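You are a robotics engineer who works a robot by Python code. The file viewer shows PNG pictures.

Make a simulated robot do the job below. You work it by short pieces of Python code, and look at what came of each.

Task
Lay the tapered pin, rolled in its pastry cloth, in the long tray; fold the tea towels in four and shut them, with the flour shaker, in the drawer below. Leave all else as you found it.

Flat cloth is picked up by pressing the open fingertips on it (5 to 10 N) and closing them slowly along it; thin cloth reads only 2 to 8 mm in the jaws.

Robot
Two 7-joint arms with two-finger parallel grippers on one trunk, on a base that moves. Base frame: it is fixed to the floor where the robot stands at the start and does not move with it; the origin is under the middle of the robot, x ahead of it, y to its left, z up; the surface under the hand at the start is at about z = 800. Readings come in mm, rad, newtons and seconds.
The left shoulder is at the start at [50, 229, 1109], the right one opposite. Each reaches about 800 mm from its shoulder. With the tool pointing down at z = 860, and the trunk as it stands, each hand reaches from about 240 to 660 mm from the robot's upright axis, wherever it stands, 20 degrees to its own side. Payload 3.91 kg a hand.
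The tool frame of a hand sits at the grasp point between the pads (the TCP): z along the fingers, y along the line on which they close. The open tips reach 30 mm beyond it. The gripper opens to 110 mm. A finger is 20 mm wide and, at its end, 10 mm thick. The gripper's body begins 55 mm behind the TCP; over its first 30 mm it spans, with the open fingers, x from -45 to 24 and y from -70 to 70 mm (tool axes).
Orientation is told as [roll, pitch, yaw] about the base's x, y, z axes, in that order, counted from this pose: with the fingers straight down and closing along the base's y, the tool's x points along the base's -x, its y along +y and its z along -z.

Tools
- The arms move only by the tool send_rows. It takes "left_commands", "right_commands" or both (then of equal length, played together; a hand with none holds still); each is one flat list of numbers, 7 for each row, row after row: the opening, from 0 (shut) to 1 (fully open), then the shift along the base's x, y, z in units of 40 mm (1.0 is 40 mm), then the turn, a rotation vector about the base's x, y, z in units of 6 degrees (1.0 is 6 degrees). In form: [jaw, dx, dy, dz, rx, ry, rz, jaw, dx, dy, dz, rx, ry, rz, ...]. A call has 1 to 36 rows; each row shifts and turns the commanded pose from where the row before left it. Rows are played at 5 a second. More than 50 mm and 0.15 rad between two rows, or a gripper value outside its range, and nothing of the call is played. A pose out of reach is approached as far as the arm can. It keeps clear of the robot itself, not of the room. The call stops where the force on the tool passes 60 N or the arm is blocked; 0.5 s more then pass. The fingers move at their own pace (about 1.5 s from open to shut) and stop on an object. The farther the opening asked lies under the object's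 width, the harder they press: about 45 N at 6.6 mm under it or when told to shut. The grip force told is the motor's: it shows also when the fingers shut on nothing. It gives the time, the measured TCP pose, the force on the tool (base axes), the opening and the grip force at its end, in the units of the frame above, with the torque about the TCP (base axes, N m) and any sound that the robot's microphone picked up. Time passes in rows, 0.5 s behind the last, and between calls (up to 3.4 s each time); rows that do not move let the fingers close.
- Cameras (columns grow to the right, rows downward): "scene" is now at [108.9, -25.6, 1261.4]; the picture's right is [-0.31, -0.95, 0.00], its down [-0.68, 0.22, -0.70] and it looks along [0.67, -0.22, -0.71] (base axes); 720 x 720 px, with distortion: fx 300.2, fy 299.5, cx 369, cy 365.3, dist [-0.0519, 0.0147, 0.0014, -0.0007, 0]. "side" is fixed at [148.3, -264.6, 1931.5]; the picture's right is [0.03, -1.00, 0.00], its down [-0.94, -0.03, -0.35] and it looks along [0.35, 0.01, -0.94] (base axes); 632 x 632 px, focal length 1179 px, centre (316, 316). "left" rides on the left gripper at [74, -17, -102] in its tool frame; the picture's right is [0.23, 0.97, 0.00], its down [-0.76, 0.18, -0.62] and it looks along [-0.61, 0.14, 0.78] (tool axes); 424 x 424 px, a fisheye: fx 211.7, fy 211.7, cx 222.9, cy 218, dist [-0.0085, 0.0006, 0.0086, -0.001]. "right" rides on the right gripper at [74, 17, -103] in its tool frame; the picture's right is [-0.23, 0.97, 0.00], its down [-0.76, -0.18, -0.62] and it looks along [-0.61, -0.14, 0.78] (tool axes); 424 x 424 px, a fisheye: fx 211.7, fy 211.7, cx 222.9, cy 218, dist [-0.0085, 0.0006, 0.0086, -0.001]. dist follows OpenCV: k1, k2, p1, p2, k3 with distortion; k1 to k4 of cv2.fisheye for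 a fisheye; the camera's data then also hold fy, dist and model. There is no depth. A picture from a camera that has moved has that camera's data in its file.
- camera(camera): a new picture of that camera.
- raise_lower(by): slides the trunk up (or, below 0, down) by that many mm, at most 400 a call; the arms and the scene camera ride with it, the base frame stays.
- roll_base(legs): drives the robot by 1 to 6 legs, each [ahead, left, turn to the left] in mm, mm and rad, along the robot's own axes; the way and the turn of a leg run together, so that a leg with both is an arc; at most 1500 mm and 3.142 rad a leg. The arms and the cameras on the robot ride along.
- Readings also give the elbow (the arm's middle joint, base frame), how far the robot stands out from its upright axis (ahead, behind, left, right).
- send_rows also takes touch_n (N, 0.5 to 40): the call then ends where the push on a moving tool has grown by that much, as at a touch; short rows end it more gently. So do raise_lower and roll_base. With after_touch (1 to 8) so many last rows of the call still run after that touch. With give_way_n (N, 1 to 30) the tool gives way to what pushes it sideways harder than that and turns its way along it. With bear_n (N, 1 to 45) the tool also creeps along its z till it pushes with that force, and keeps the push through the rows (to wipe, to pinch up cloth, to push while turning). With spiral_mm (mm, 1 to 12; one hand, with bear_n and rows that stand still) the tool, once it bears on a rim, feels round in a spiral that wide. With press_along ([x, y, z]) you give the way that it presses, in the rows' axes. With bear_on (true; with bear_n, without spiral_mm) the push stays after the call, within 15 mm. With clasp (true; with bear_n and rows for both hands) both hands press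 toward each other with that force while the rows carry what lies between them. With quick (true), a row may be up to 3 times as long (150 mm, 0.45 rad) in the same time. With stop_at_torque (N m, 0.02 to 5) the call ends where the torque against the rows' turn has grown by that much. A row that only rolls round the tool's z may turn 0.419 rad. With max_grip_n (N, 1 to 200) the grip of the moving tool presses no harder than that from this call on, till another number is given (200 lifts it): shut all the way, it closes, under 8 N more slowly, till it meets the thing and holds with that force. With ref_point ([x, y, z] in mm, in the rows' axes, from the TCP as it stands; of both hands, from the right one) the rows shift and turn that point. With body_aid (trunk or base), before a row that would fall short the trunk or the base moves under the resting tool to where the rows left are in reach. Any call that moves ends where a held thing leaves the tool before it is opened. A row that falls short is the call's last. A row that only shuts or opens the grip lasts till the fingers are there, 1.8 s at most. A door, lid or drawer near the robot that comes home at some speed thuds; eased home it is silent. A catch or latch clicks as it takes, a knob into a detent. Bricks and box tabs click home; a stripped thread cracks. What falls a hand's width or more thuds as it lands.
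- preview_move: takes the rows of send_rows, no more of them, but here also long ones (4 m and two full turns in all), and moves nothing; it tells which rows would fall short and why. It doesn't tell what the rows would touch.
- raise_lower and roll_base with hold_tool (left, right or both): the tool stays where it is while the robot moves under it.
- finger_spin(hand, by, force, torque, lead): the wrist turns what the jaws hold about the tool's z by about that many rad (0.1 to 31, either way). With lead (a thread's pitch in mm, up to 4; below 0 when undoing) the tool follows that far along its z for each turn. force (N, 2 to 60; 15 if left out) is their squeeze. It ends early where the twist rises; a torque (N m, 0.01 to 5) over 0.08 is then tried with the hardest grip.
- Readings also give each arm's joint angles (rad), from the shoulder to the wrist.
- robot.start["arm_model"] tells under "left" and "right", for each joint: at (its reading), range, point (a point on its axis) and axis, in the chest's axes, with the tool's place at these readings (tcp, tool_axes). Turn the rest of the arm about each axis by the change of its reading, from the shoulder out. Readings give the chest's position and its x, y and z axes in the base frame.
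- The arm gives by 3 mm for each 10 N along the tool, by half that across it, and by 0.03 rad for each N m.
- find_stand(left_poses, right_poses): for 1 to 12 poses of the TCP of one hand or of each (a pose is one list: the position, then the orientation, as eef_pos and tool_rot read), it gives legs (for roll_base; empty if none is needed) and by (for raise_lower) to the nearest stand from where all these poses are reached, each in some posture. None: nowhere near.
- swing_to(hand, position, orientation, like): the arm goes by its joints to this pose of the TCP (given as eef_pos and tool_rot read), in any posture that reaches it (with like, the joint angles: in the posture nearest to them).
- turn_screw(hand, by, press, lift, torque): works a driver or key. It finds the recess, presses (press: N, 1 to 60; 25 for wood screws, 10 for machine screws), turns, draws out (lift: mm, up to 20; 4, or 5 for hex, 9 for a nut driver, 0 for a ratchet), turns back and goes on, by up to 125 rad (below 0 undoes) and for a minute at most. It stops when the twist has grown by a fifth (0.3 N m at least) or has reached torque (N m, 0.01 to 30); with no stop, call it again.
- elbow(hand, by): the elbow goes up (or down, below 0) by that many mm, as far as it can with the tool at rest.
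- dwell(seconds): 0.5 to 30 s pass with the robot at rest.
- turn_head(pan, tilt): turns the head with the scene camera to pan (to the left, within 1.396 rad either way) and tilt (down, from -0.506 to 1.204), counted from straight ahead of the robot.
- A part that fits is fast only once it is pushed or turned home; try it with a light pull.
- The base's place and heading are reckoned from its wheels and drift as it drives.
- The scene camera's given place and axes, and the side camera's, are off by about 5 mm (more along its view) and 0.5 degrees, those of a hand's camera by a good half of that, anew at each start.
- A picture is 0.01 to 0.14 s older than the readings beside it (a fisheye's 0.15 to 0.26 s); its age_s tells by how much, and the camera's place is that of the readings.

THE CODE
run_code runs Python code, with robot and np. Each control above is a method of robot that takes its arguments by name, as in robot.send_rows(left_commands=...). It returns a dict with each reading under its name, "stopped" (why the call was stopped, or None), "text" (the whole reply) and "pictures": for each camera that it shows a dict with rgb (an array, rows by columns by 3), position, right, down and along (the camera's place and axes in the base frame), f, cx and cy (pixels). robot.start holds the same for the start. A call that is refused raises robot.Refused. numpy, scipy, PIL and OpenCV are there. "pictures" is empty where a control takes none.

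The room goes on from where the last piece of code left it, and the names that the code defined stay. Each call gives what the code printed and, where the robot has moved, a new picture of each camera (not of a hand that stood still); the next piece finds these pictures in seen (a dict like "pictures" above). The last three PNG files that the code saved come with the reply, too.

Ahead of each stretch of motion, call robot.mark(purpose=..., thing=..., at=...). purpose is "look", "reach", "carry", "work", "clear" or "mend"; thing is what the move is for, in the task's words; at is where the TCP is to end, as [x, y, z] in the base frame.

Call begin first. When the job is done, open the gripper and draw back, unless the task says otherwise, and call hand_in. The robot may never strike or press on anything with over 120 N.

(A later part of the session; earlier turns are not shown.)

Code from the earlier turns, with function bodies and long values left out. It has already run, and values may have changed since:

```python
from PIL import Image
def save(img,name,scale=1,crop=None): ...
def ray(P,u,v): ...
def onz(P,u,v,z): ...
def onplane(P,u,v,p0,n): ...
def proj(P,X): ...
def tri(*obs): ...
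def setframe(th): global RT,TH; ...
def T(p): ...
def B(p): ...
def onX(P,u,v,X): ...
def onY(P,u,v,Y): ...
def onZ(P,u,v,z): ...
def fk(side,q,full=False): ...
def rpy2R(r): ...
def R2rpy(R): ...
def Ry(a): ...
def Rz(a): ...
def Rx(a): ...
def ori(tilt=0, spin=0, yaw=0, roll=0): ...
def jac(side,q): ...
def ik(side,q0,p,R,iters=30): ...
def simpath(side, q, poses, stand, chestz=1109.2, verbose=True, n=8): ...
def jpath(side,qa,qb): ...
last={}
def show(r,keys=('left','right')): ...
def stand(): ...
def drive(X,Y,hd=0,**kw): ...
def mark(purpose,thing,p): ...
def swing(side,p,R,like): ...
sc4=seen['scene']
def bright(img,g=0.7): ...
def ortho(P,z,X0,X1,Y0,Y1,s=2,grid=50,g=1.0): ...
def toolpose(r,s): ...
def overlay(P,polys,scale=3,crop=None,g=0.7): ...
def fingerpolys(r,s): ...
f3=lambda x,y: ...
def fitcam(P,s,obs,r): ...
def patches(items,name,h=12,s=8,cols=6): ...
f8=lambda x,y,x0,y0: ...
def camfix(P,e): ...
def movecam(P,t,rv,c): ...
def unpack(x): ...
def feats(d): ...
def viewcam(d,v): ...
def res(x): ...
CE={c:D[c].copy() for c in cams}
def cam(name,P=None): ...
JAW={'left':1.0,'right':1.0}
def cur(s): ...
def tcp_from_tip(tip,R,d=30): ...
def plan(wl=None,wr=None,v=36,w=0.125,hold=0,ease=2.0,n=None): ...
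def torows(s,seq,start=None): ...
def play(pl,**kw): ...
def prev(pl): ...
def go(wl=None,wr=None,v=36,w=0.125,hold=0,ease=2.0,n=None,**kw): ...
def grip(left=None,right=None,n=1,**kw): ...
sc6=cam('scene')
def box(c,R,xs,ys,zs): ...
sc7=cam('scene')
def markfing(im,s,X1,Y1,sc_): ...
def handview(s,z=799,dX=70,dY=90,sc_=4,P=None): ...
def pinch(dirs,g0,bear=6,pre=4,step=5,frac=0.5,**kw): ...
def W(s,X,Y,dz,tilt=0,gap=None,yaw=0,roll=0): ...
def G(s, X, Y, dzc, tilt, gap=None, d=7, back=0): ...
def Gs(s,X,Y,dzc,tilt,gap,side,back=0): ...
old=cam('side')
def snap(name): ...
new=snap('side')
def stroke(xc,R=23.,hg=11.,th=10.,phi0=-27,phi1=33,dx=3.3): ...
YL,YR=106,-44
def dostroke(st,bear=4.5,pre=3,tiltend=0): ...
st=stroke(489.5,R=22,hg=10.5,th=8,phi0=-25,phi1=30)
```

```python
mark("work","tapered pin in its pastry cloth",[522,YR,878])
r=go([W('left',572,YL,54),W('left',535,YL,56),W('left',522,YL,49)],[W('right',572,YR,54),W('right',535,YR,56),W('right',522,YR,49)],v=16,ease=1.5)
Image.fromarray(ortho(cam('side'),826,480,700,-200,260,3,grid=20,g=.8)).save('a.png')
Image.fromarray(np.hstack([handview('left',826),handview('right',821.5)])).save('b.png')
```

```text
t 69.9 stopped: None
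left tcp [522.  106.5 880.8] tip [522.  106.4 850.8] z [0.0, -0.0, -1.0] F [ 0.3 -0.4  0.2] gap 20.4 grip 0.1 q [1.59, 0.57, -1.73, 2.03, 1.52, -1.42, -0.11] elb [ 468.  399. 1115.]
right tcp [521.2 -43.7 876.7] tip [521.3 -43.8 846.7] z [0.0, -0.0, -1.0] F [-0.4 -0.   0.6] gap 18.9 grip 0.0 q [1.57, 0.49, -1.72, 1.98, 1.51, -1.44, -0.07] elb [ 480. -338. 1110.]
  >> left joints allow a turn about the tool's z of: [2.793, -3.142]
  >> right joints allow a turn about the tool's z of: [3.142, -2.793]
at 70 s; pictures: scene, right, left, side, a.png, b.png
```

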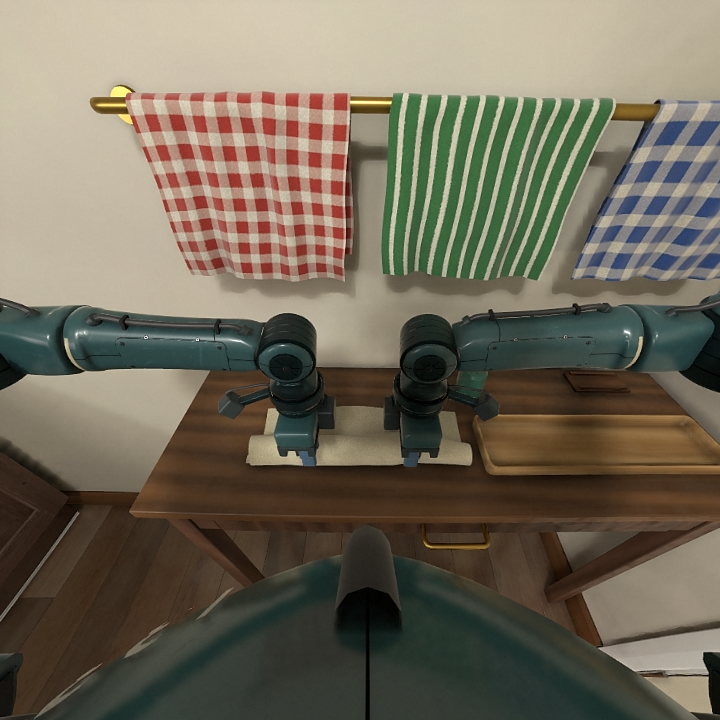

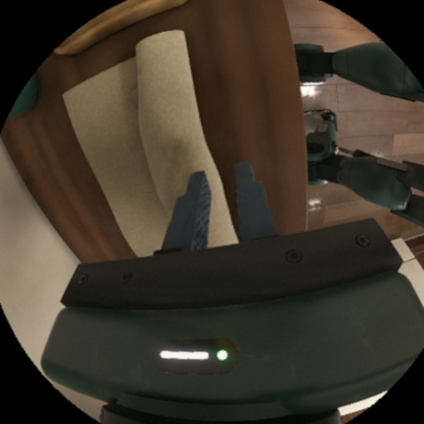

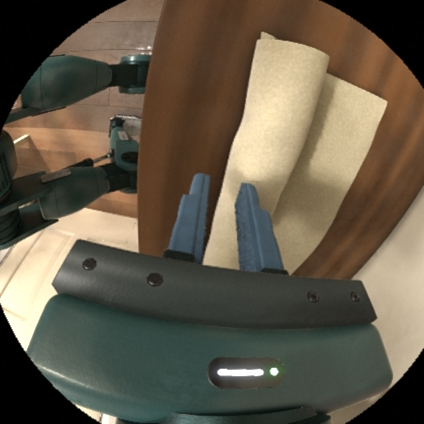

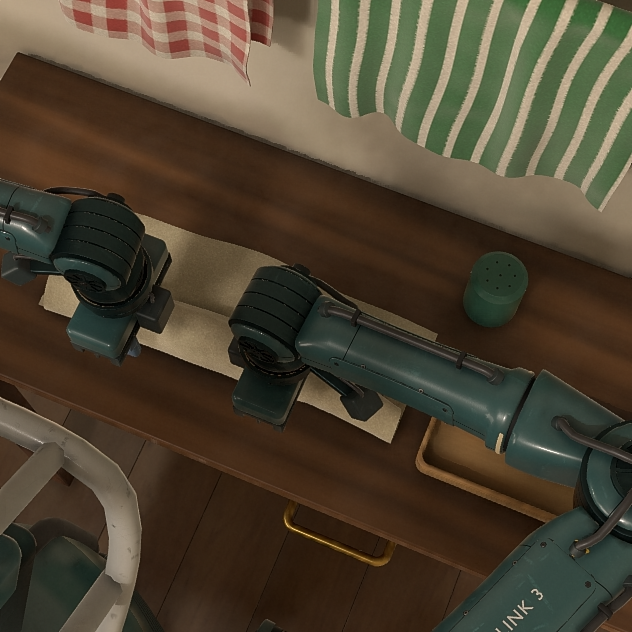

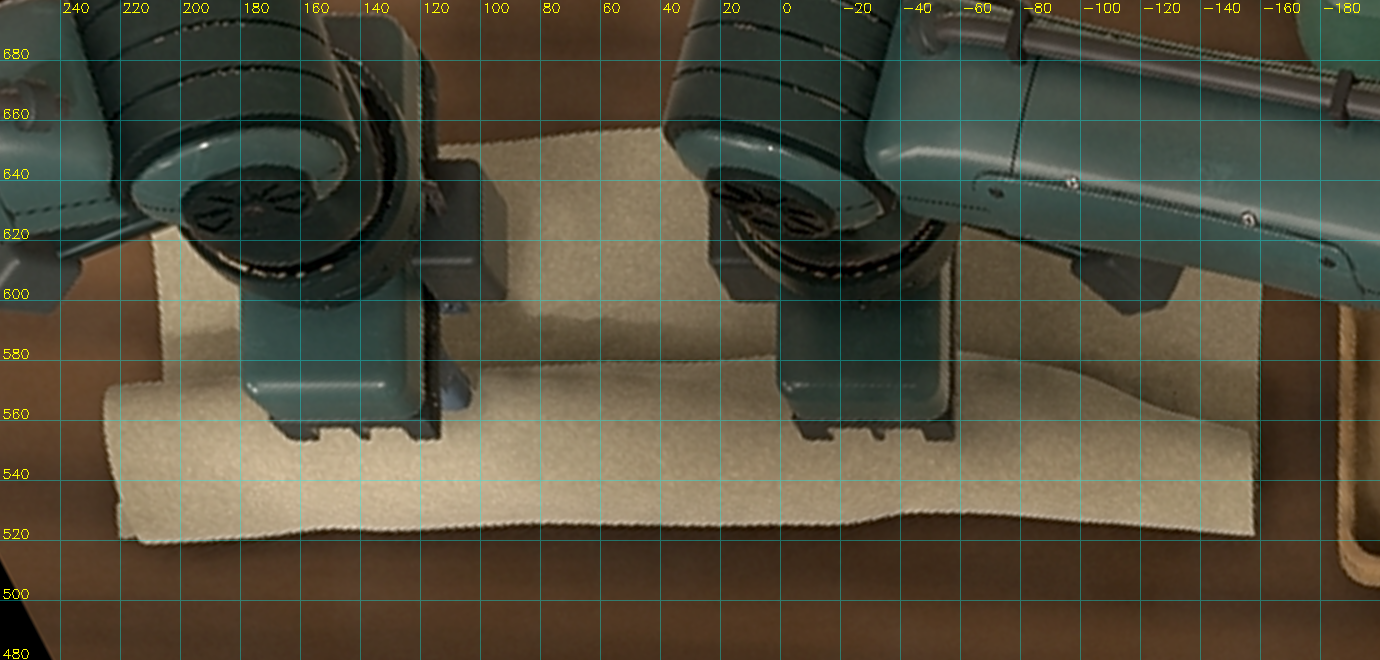

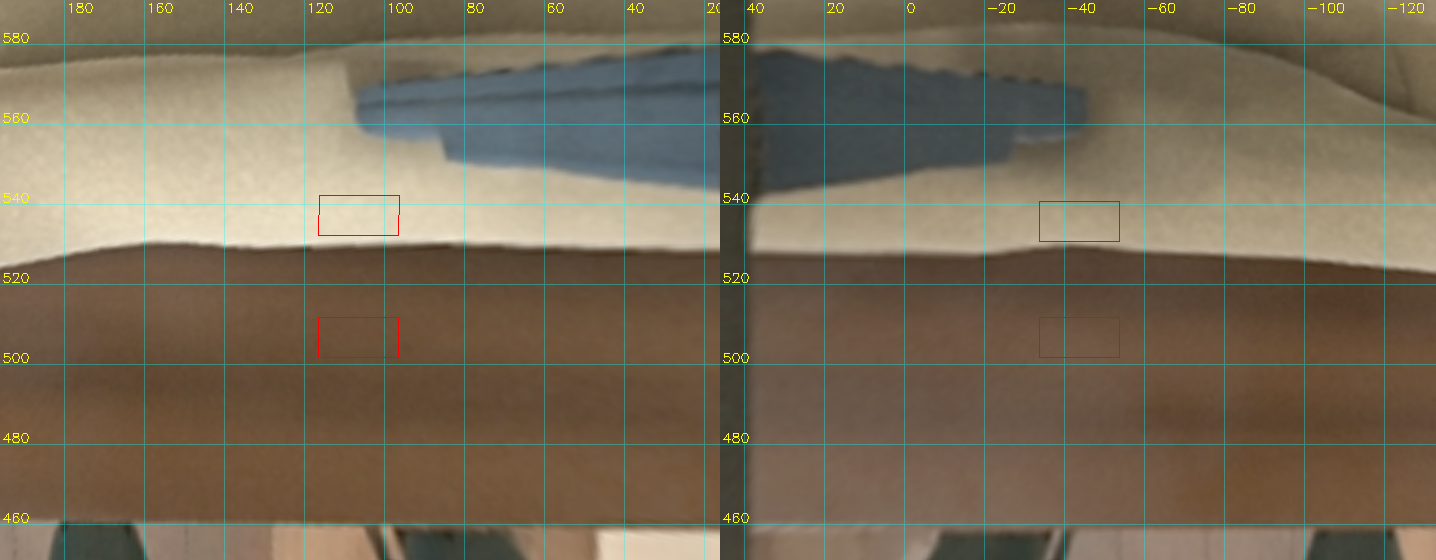

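```python
st=stroke(550,R=23,hg=10.5,th=8,phi0=-25,phi1=32); print(len(st),st[[0,-1]])
mark("work","tapered pin in its pastry cloth",[st[-1,0],YR,870])
r=go([W('left',st[0,0],YL,42)],[W('right',st[0,0],YR,41)],n=1)
r=dostroke(st,pre=2)
```

```text
20 [[521.8  20.8 550. ]
 [641.4  19.5 610.7]]
t 70.6 stopped: None
left tcp [521.3 105.5 876.6] tip [521.3 105.7 846.6] z [0.0, 0.01, -1.0] F [ 0.5 -0.3  0.2] gap 20.4 grip 0.0 q [1.58, 0.56, -1.74, 2.02, 1.51, -1.43, -0.11] elb [ 470.  397. 1113.]
right tcp [521.6 -44.7 870. ] tip [521.7 -44.6 840. ] z [0.0, 0.01, -1.0] F [0.1 0.3 0.6] gap 18.9 grip 0.0 q [1.55, 0.5, -1.73, 1.98, 1.49, -1.42, -0.09] elb [ 479. -340. 1105.]
  >> left joints allow a turn about the tool's z of: [2.793, -3.142]
  >> right joints allow a turn about the tool's z of: [3.142, -2.793]
t 75.1 stopped: None
left tcp [642.1 105.4 876. ] tip [642.1 105.6 846. ] z [0.0, 0.0, -1.0] F [ 0.5 -0.   5.2] gap 19.6 grip 0.0 q [1.55, 0.43, -1.69, 1.52, 1.56, -1.45, -0.48] elb [ 488.  359. 1104.]
right tcp [642.4 -44.  866.3] tip [642.1 -43.8 836.3] z [-0.01, 0.0, -1.0] F [ 0.9 -0.4  3.8] gap 18.9 grip 0.0 q [1.52, 0.37, -1.68, 1.47, 1.54, -1.44, -0.47] elb [ 493. -302. 1095.]
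  >> left joints allow a turn about the tool's z of: [2.443, -3.491]
  >> right joints allow a turn about the tool's z of: [3.491, -2.443]
at 75 s; pictures: scene, right, left, side
```

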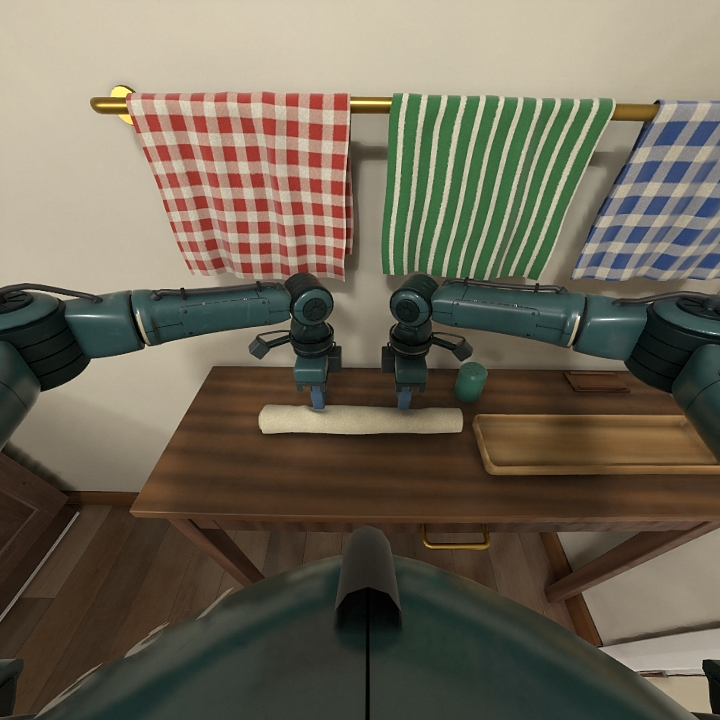

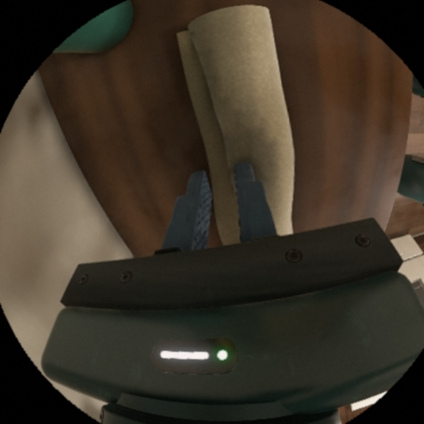

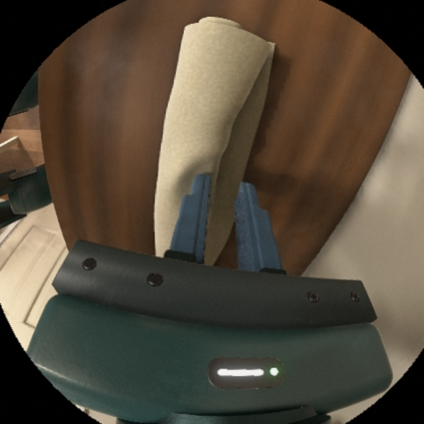

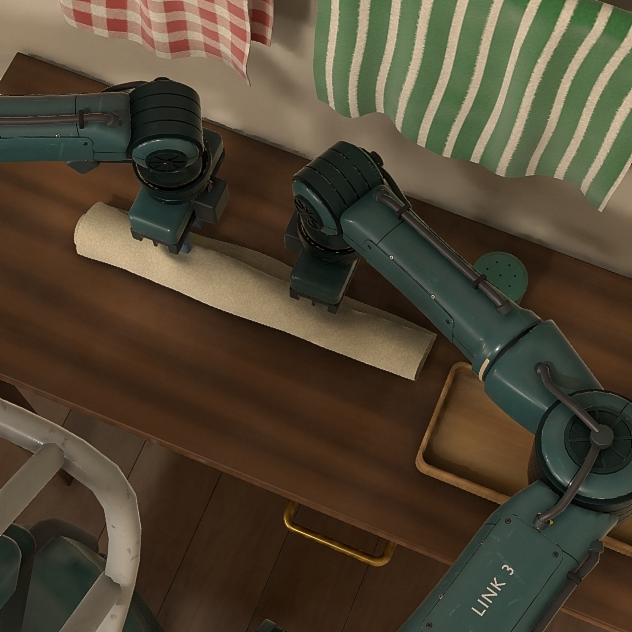

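```python
st=stroke(612,R=23.5,hg=10.5,th=8,phi0=-25,phi1=8); print(len(st),st[[0,-1]])
mark("work","tapered pin in its pastry cloth",[st[-1,0],YR,872])
r=go([W('left',636,YL,57),W('left',598,YL,58),W('left',st[0,0],YL,45)],[W('right',636,YR,55),W('right',598,YR,57),W('right',st[0,0],YR,43)],v=16,ease=1.5)
P=snap('right'); Pl=snap('left')
Image.fromarray(np.hstack([handview('left',826),handview('right',821.5)])).save('b.png')
Image.fromarray(ortho(snap('side'),826,540,760,-240,260,3,grid=20,g=.8)).save('a.png')
```

```text
17 [[583.6  21.3 612. ]
 [685.2  23.3 663.3]]
t 76.8 stopped: None
left tcp [583.2 106.  876.7] tip [583.2 106.  846.7] z [-0.0, -0.0, -1.0] F [ 0.2 -0.2  0.5] gap 19.6 grip 0.0 q [1.54, 0.52, -1.68, 1.78, 1.52, -1.45, -0.3] elb [ 476.  385. 1103.]
right tcp [582.6 -44.  870.9] tip [582.8 -44.1 840.9] z [0.01, -0.0, -1.0] F [-0.2  0.   0.4] gap 18.9 grip 0.1 q [1.52, 0.45, -1.68, 1.75, 1.5, -1.46, -0.26] elb [ 484. -326. 1097.]
  >> left joints allow a turn about the tool's z of: [2.618, -3.316]
  >> right joints allow a turn about the tool's z of: [3.316, -2.618]
at 77 s; pictures: scene, right, left, side, b.png, a.png
```

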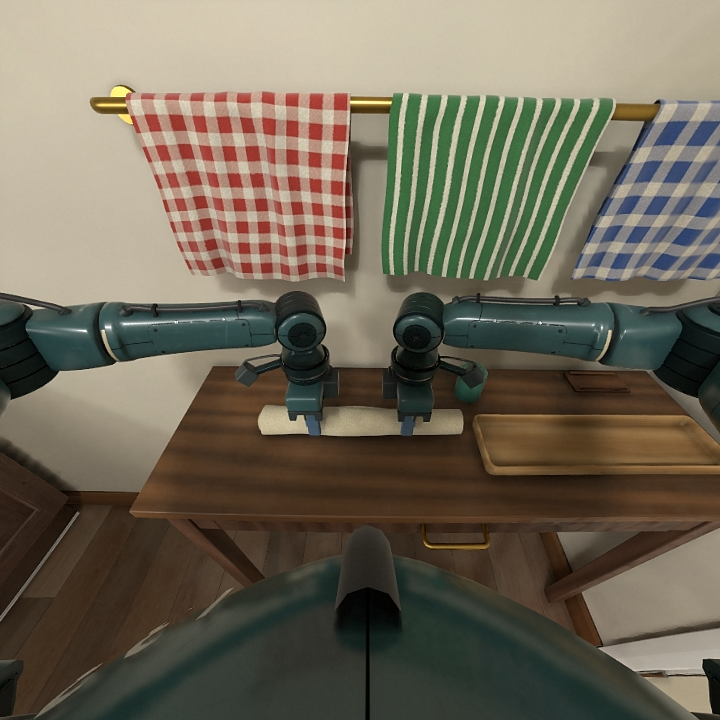

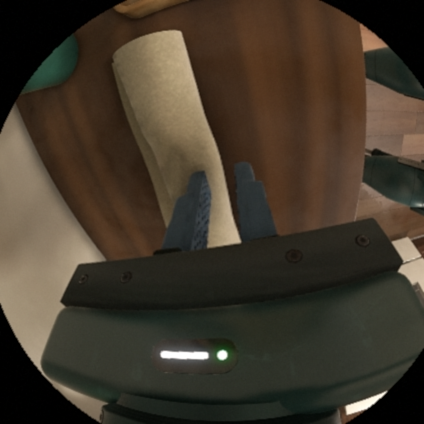

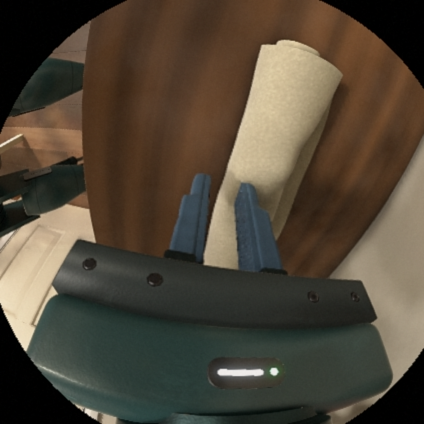

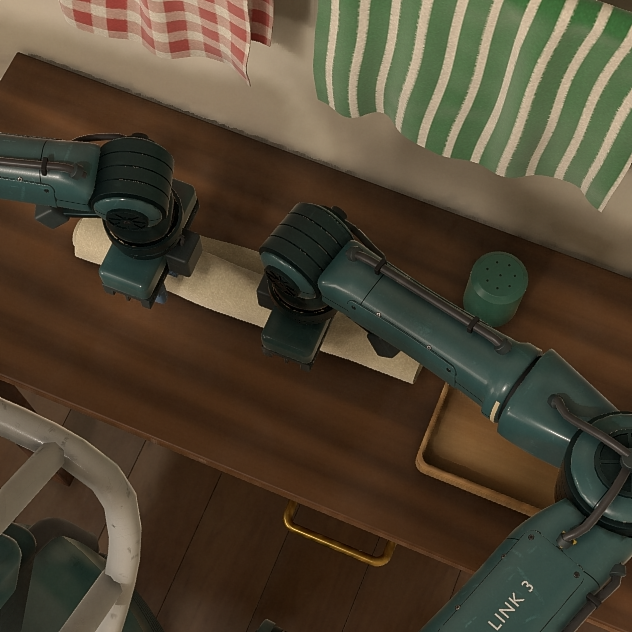

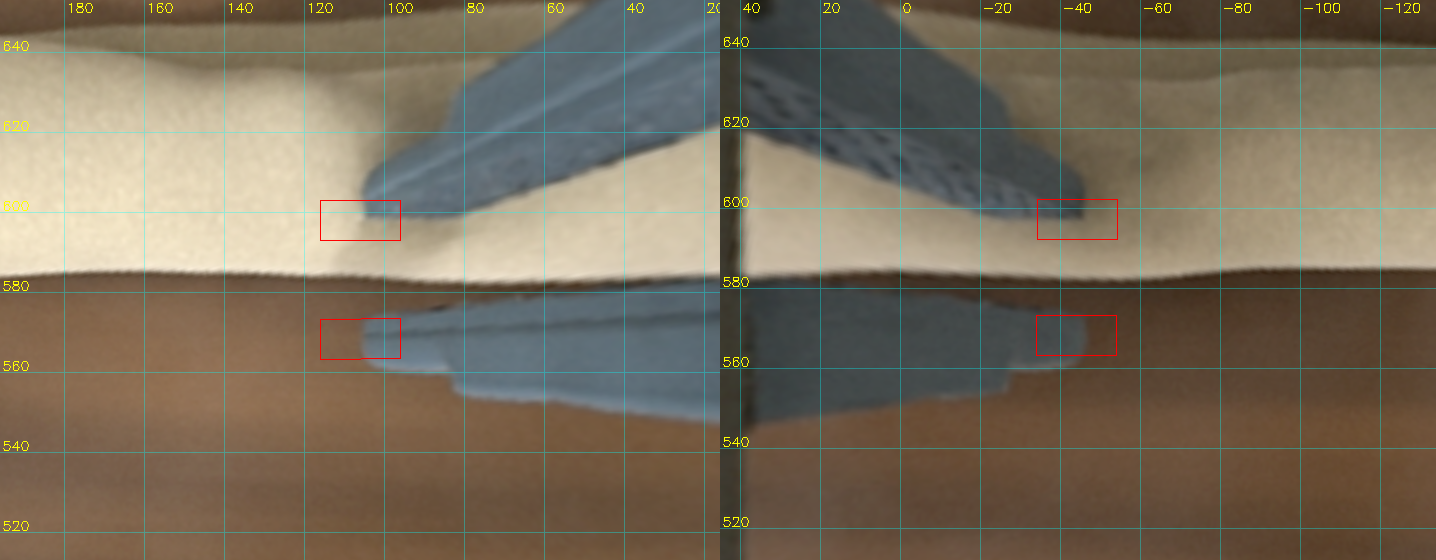

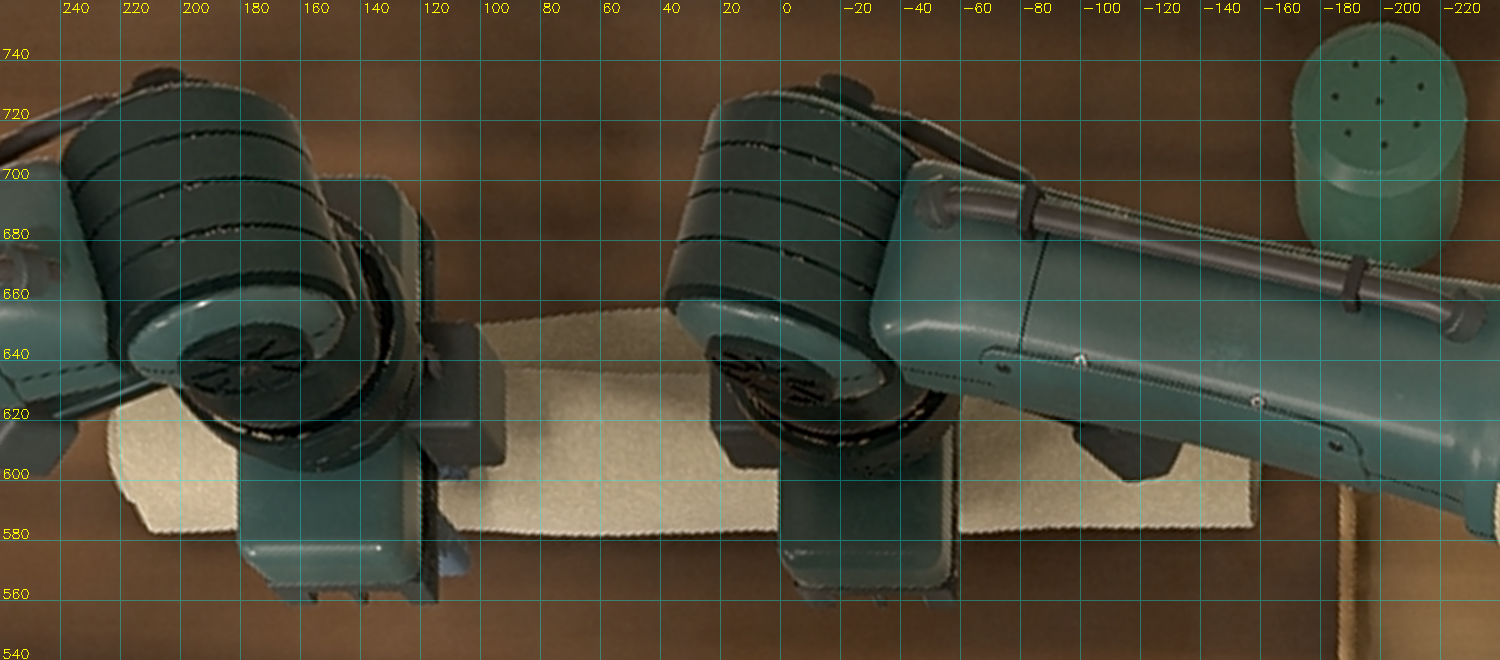

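```python
st=stroke(609,R=23.5,hg=10.5,th=8,phi0=-19,phi1=27); print(len(st),st[[0,-1]])
mark("work","tapered pin in its pastry cloth",[st[-1,0],YR,872])
r=dostroke(st,pre=2,tiltend=12)
```

```text
18 [[582.8  22.2 609. ]
 [694.8  21.  665.6]]
t 81.1 stopped: None
left tcp [687.9 106.4 879.5] tip [694.1 106.2 850.1] z [0.21, -0.0, -0.98] F [ 1.  -0.9  3.4] gap 19.6 grip 0.1 q [1.53, 0.43, -1.67, 1.49, 1.36, -1.35, -0.47] elb [ 488.  359. 1101.]
right tcp [688.5 -43.9 868.9] tip [694.8 -44.  839.6] z [0.21, -0.0, -0.98] F [0.1 0.4 2.5] gap 18.9 grip 0.1 q [1.51, 0.35, -1.67, 1.44, 1.33, -1.35, -0.44] elb [ 494. -298. 1093.]
  >> left joints allow a turn about the tool's z of: [2.443, -3.491]
  >> right joints allow a turn about the tool's z of: [3.491, -2.443]
at 81 s; pictures: scene, right, left, side
```

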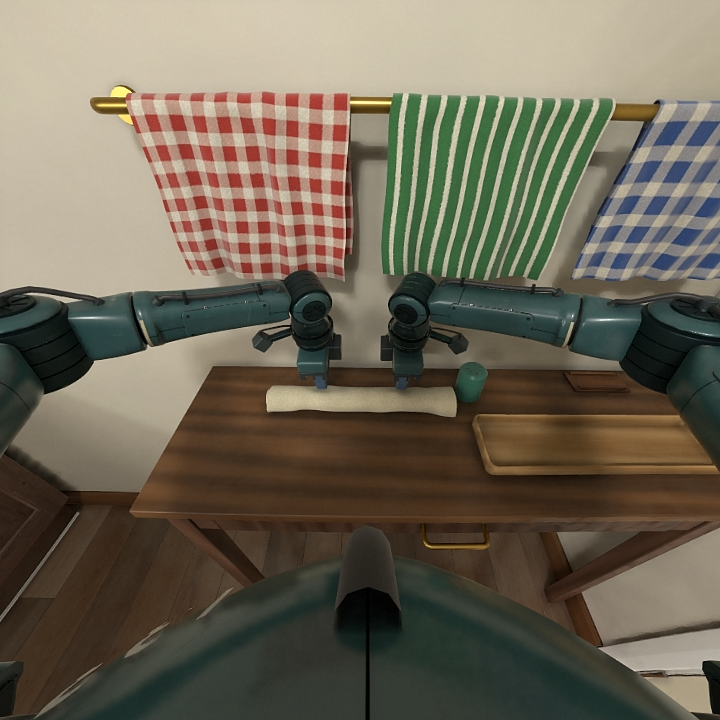

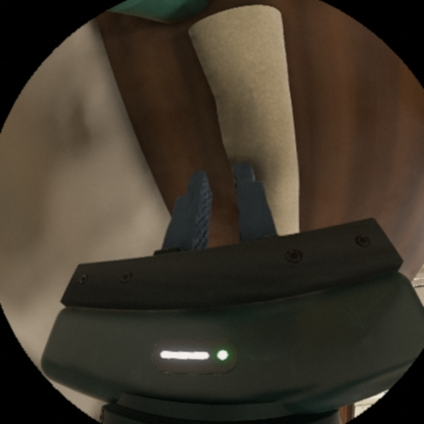

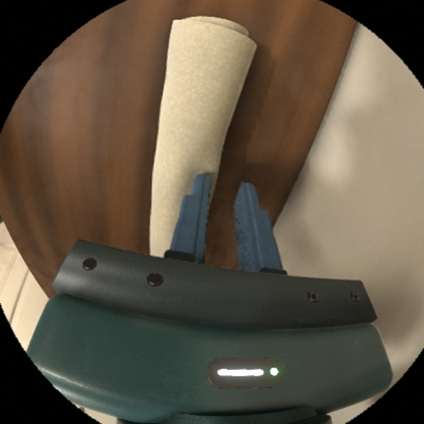

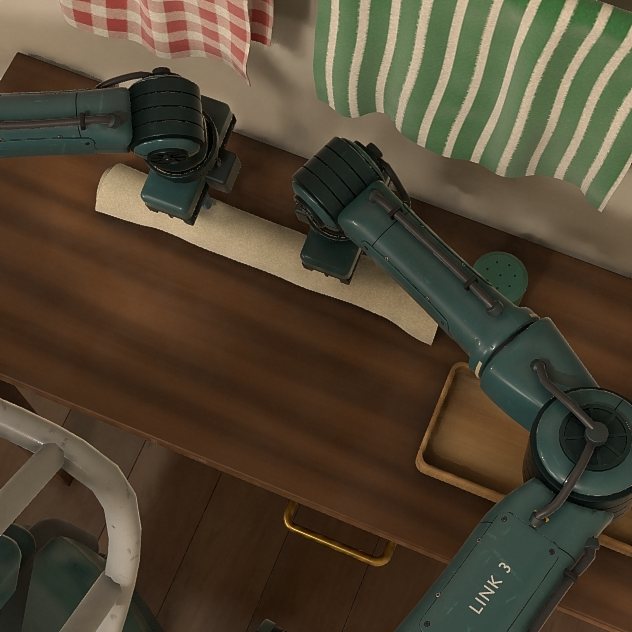

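```python
mark("reach","tapered pin in its pastry cloth",[650,36,890])
wl=[W('left',685,115,70,15),W('left',640,190,130,35,44),W('left',600,230,170,55,44)]
wr=[W('right',688,-40,66,13,66),W('right',672,5,70,14,66),G('right',665,36,22,15,66,back=48)]
pl=plan(wl,wr,v=28); r=play(pl)
Image.fromarray(handview('right',822,P=snap('right'))).save('b.png')
Image.fromarray(ortho(snap('side'),826,560,760,-240,260,3,grid=20,g=.8)).save('a.png')
```

```text
t 83.4 stopped: None
left tcp [577.3 229.4 988.5] tip [601.7 229.4 971.1] z [0.81, -0.0, -0.58] F [ 0.5 -0.3  0.4] gap 43.7 grip 0.1 q [1.67, 1.12, -1.74, 2.51, 0.57, -1.38, -0.04] elb [ 349.  520. 1124.]
right tcp [646.5  35.7 889. ] tip [654.2  35.8 860. ] z [0.26, 0.0, -0.97] F [-0.4  0.4  0.8] gap 66.2 grip 0.1 q [1.54, 0.19, -1.67, 1.51, 1.29, -1.41, -0.22] elb [ 505. -249. 1103.]
  >> left hand out of reach, approached as far as the arm can: row 10 (row 10: joint 4 at its end (1 is at the shoulder); short by 3.0 mm and 0.017 rad)
  >> left joints allow a turn about the tool's z of: [3.316, -4.538]
  >> right joints allow a turn about the tool's z of: [3.84, -2.793]
at 83 s; pictures: scene, right, left, side, b.png, a.png
```

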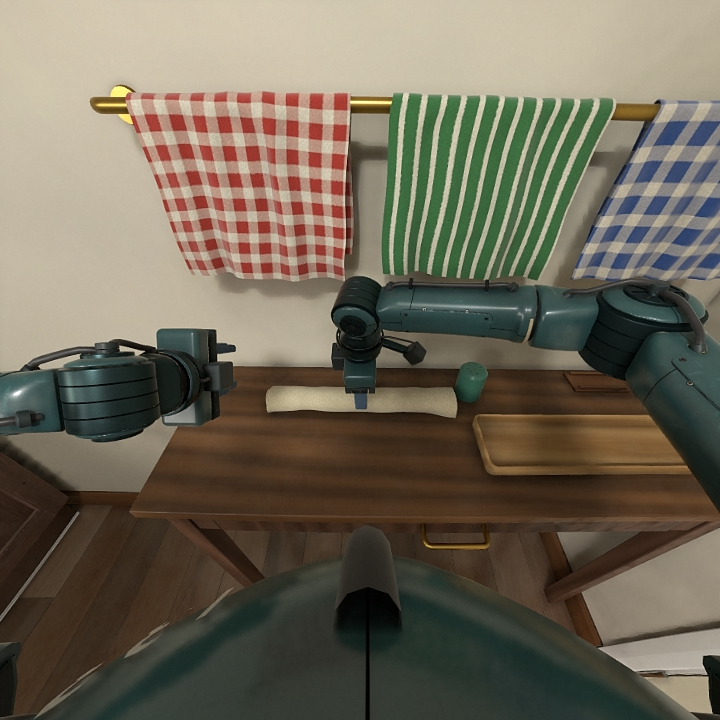

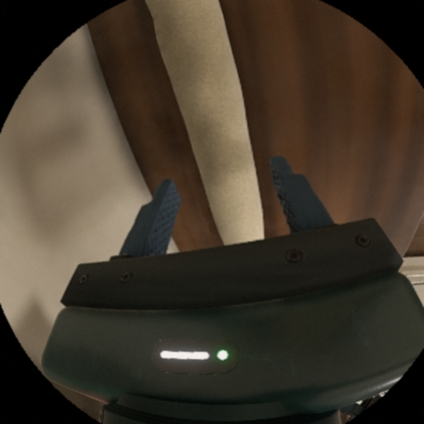

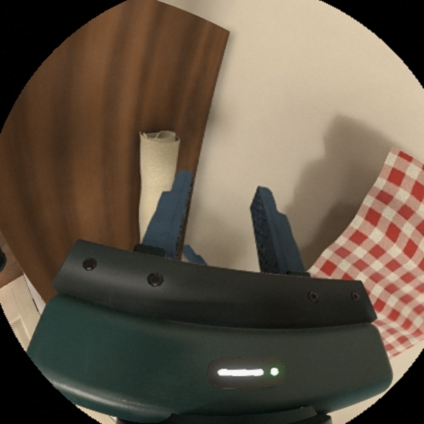

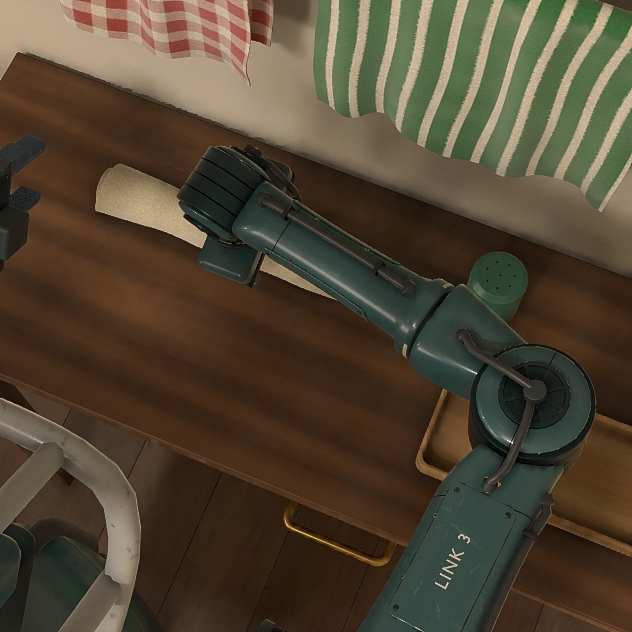

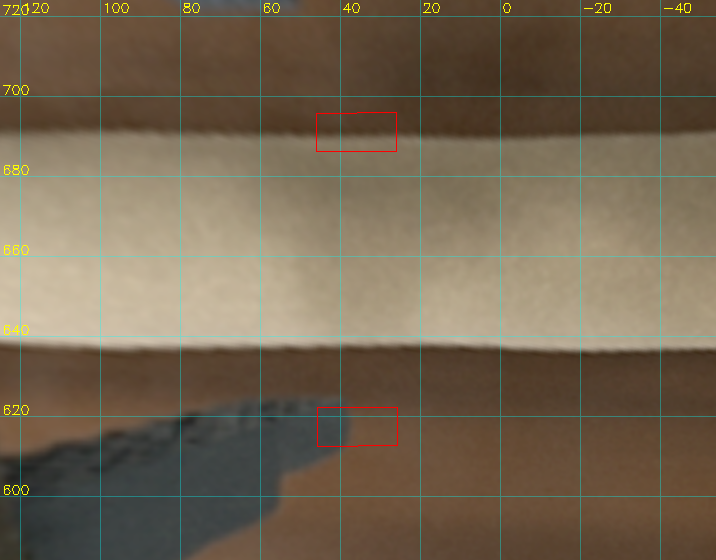

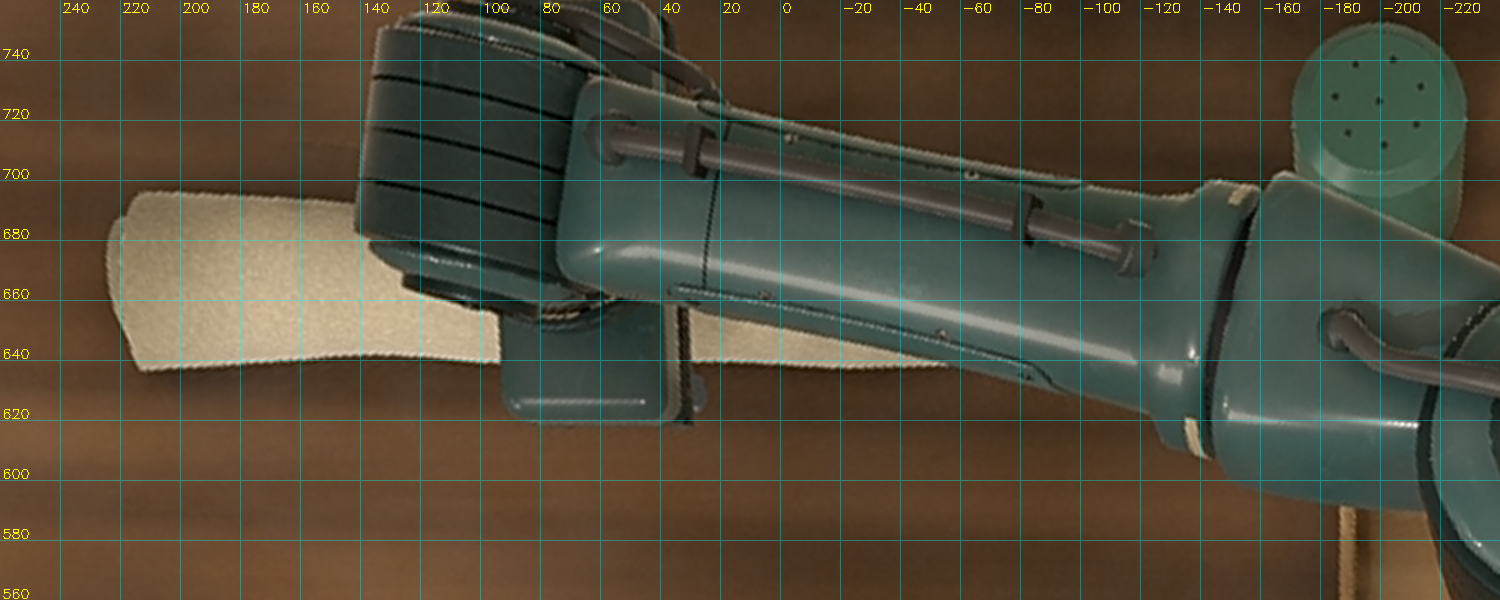

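```python
tg=G('right',663.5,37,22,14,62,d=10)
mark("reach","tapered pin in its pastry cloth",tg[0])
r=go(wr=[tg],v=12,ease=1.5)
r=grip(right=0,max_grip_n=32)
```

```text
t 85.2 stopped: None
right tcp [657.8  37.1 841.2] tip [665.1  37.1 812.1] z [0.24, -0.0, -0.97] F [-0.4  0.   0.4] gap 62.2 grip 0.0 q [1.46, 0.16, -1.7, 1.41, 1.24, -1.34, -0.26] elb [ 504. -239. 1076.]
  >> right joints allow a turn about the tool's z of: [4.014, -2.793]
t 86.6 stopped: None
right tcp [658.2  37.1 841.2] tip [665.6  37.  812.1] z [0.25, -0.0, -0.97] F [-0.3  0.2  0.6] gap 42.9 grip 26.9 q [1.46, 0.16, -1.7, 1.41, 1.24, -1.34, -0.25] elb [ 504. -239. 1076.]
  >> right joints allow a turn about the tool's z of: [4.014, -2.793]
at 87 s; pictures: scene, right, side
```

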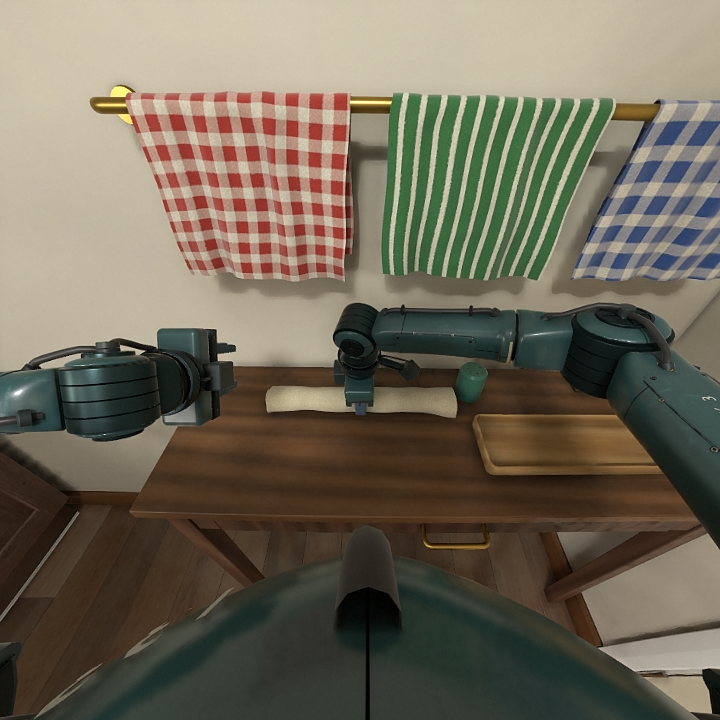

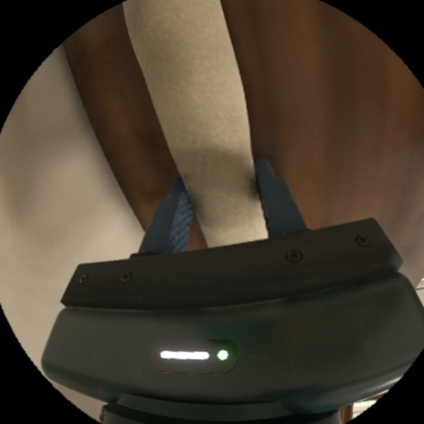

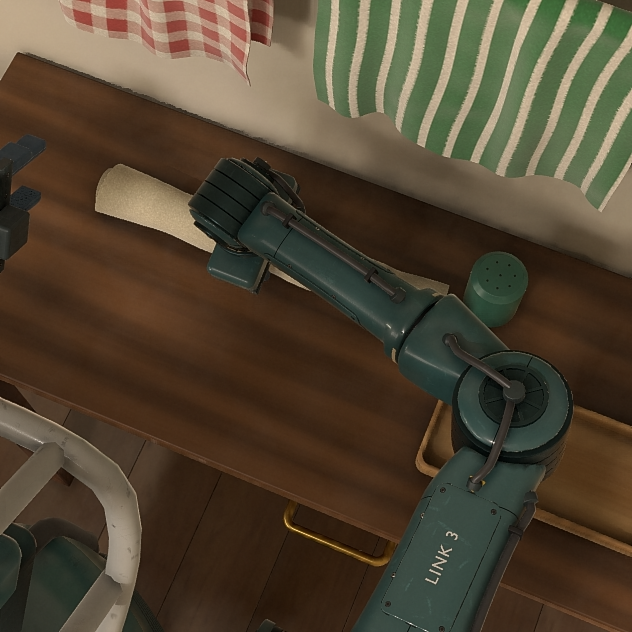

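```python
seq=[(655,37,52,12),(600,15,80,5),(583,-150,85,0),(583,-398,78,0)]
wr=[G('right',X,Y,dz,t,d=10) for X,Y,dz,t in seq]
mark("carry","tapered pin in its pastry cloth",wr[-1][0])
pl=plan(wr=wr,v=27,ease=4); prev(pl); r=play(pl)
```

```text
preview 23 rows: every row is in reach
t 91.5 stopped: None
right tcp [ 582.7 -397.8  897.7] tip [ 582.6 -397.6  867.7] z [-0.0, 0.0, -1.0] F [-0.2  0.2 -2.4] gap 42.9 grip 26.6 q [1.5, 1.29, -1.57, 1.71, 1.55, -1.51, -1.16] elb [ 301. -502. 1106.]
  >> right joints allow a turn about the tool's z of: [4.014, -1.745]
at 92 s; pictures: scene, right, side
```

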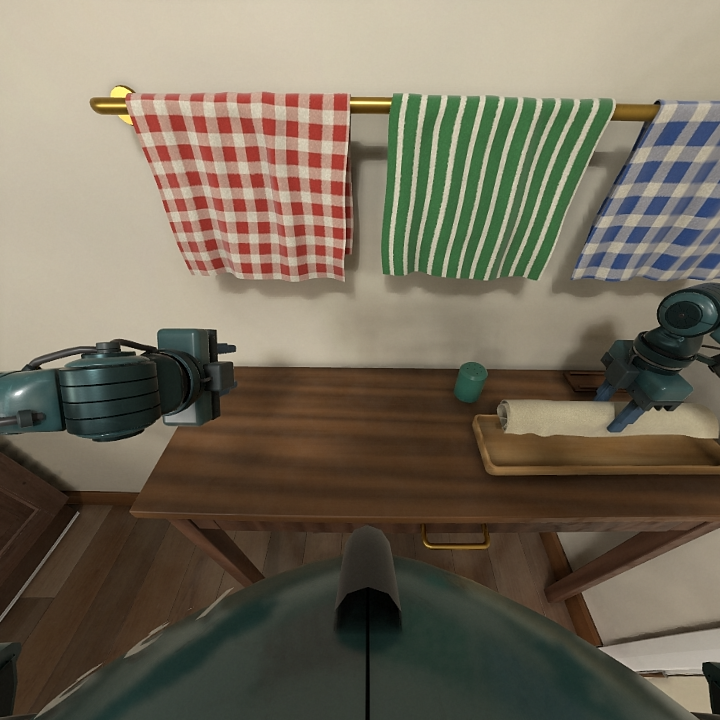

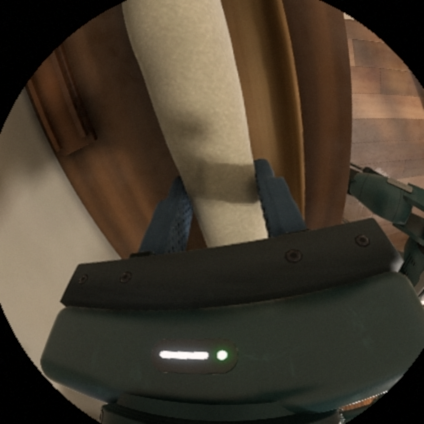

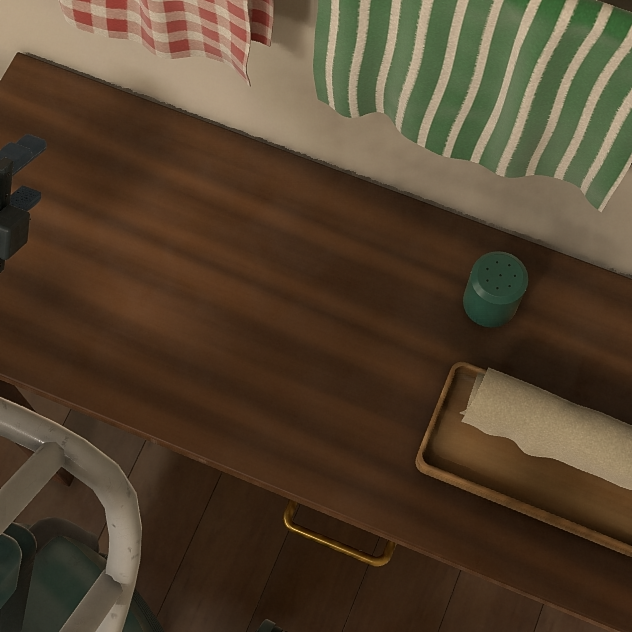

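```python
sdA=cam('side'); scA=cam('scene'); rcA=cam('right')
Image.fromarray(np.vstack([ortho(sdA,880,490,660,-420,-160,4,grid=20,g=.7),ortho(sdA,826,490,660,-420,-160,4,grid=20,g=.7)])).save('a.png')
Image.fromarray(np.vstack([ortho(sc7,826,490,660,-660,-160,2.5,grid=20,g=.7),ortho(sc6,826,490,660,-660,-160,2.5,grid=20,g=.7),ortho(camfix(sc4,CE['scene']),826,490,660,-660,-160,2.5,grid=20,g=.7)])).save('b.png')
Image.fromarray(ortho(rcA,821,490,660,-660,-160,2.5,grid=20,g=.7)).save('c.png')
print('left end',T(tri((sdA,470,395),(scA,502,413))[0]))
```

```text
left end [ 576.4 -211.6  886.8]
at 92 s; pictures: a.png, b.png, c.png
```

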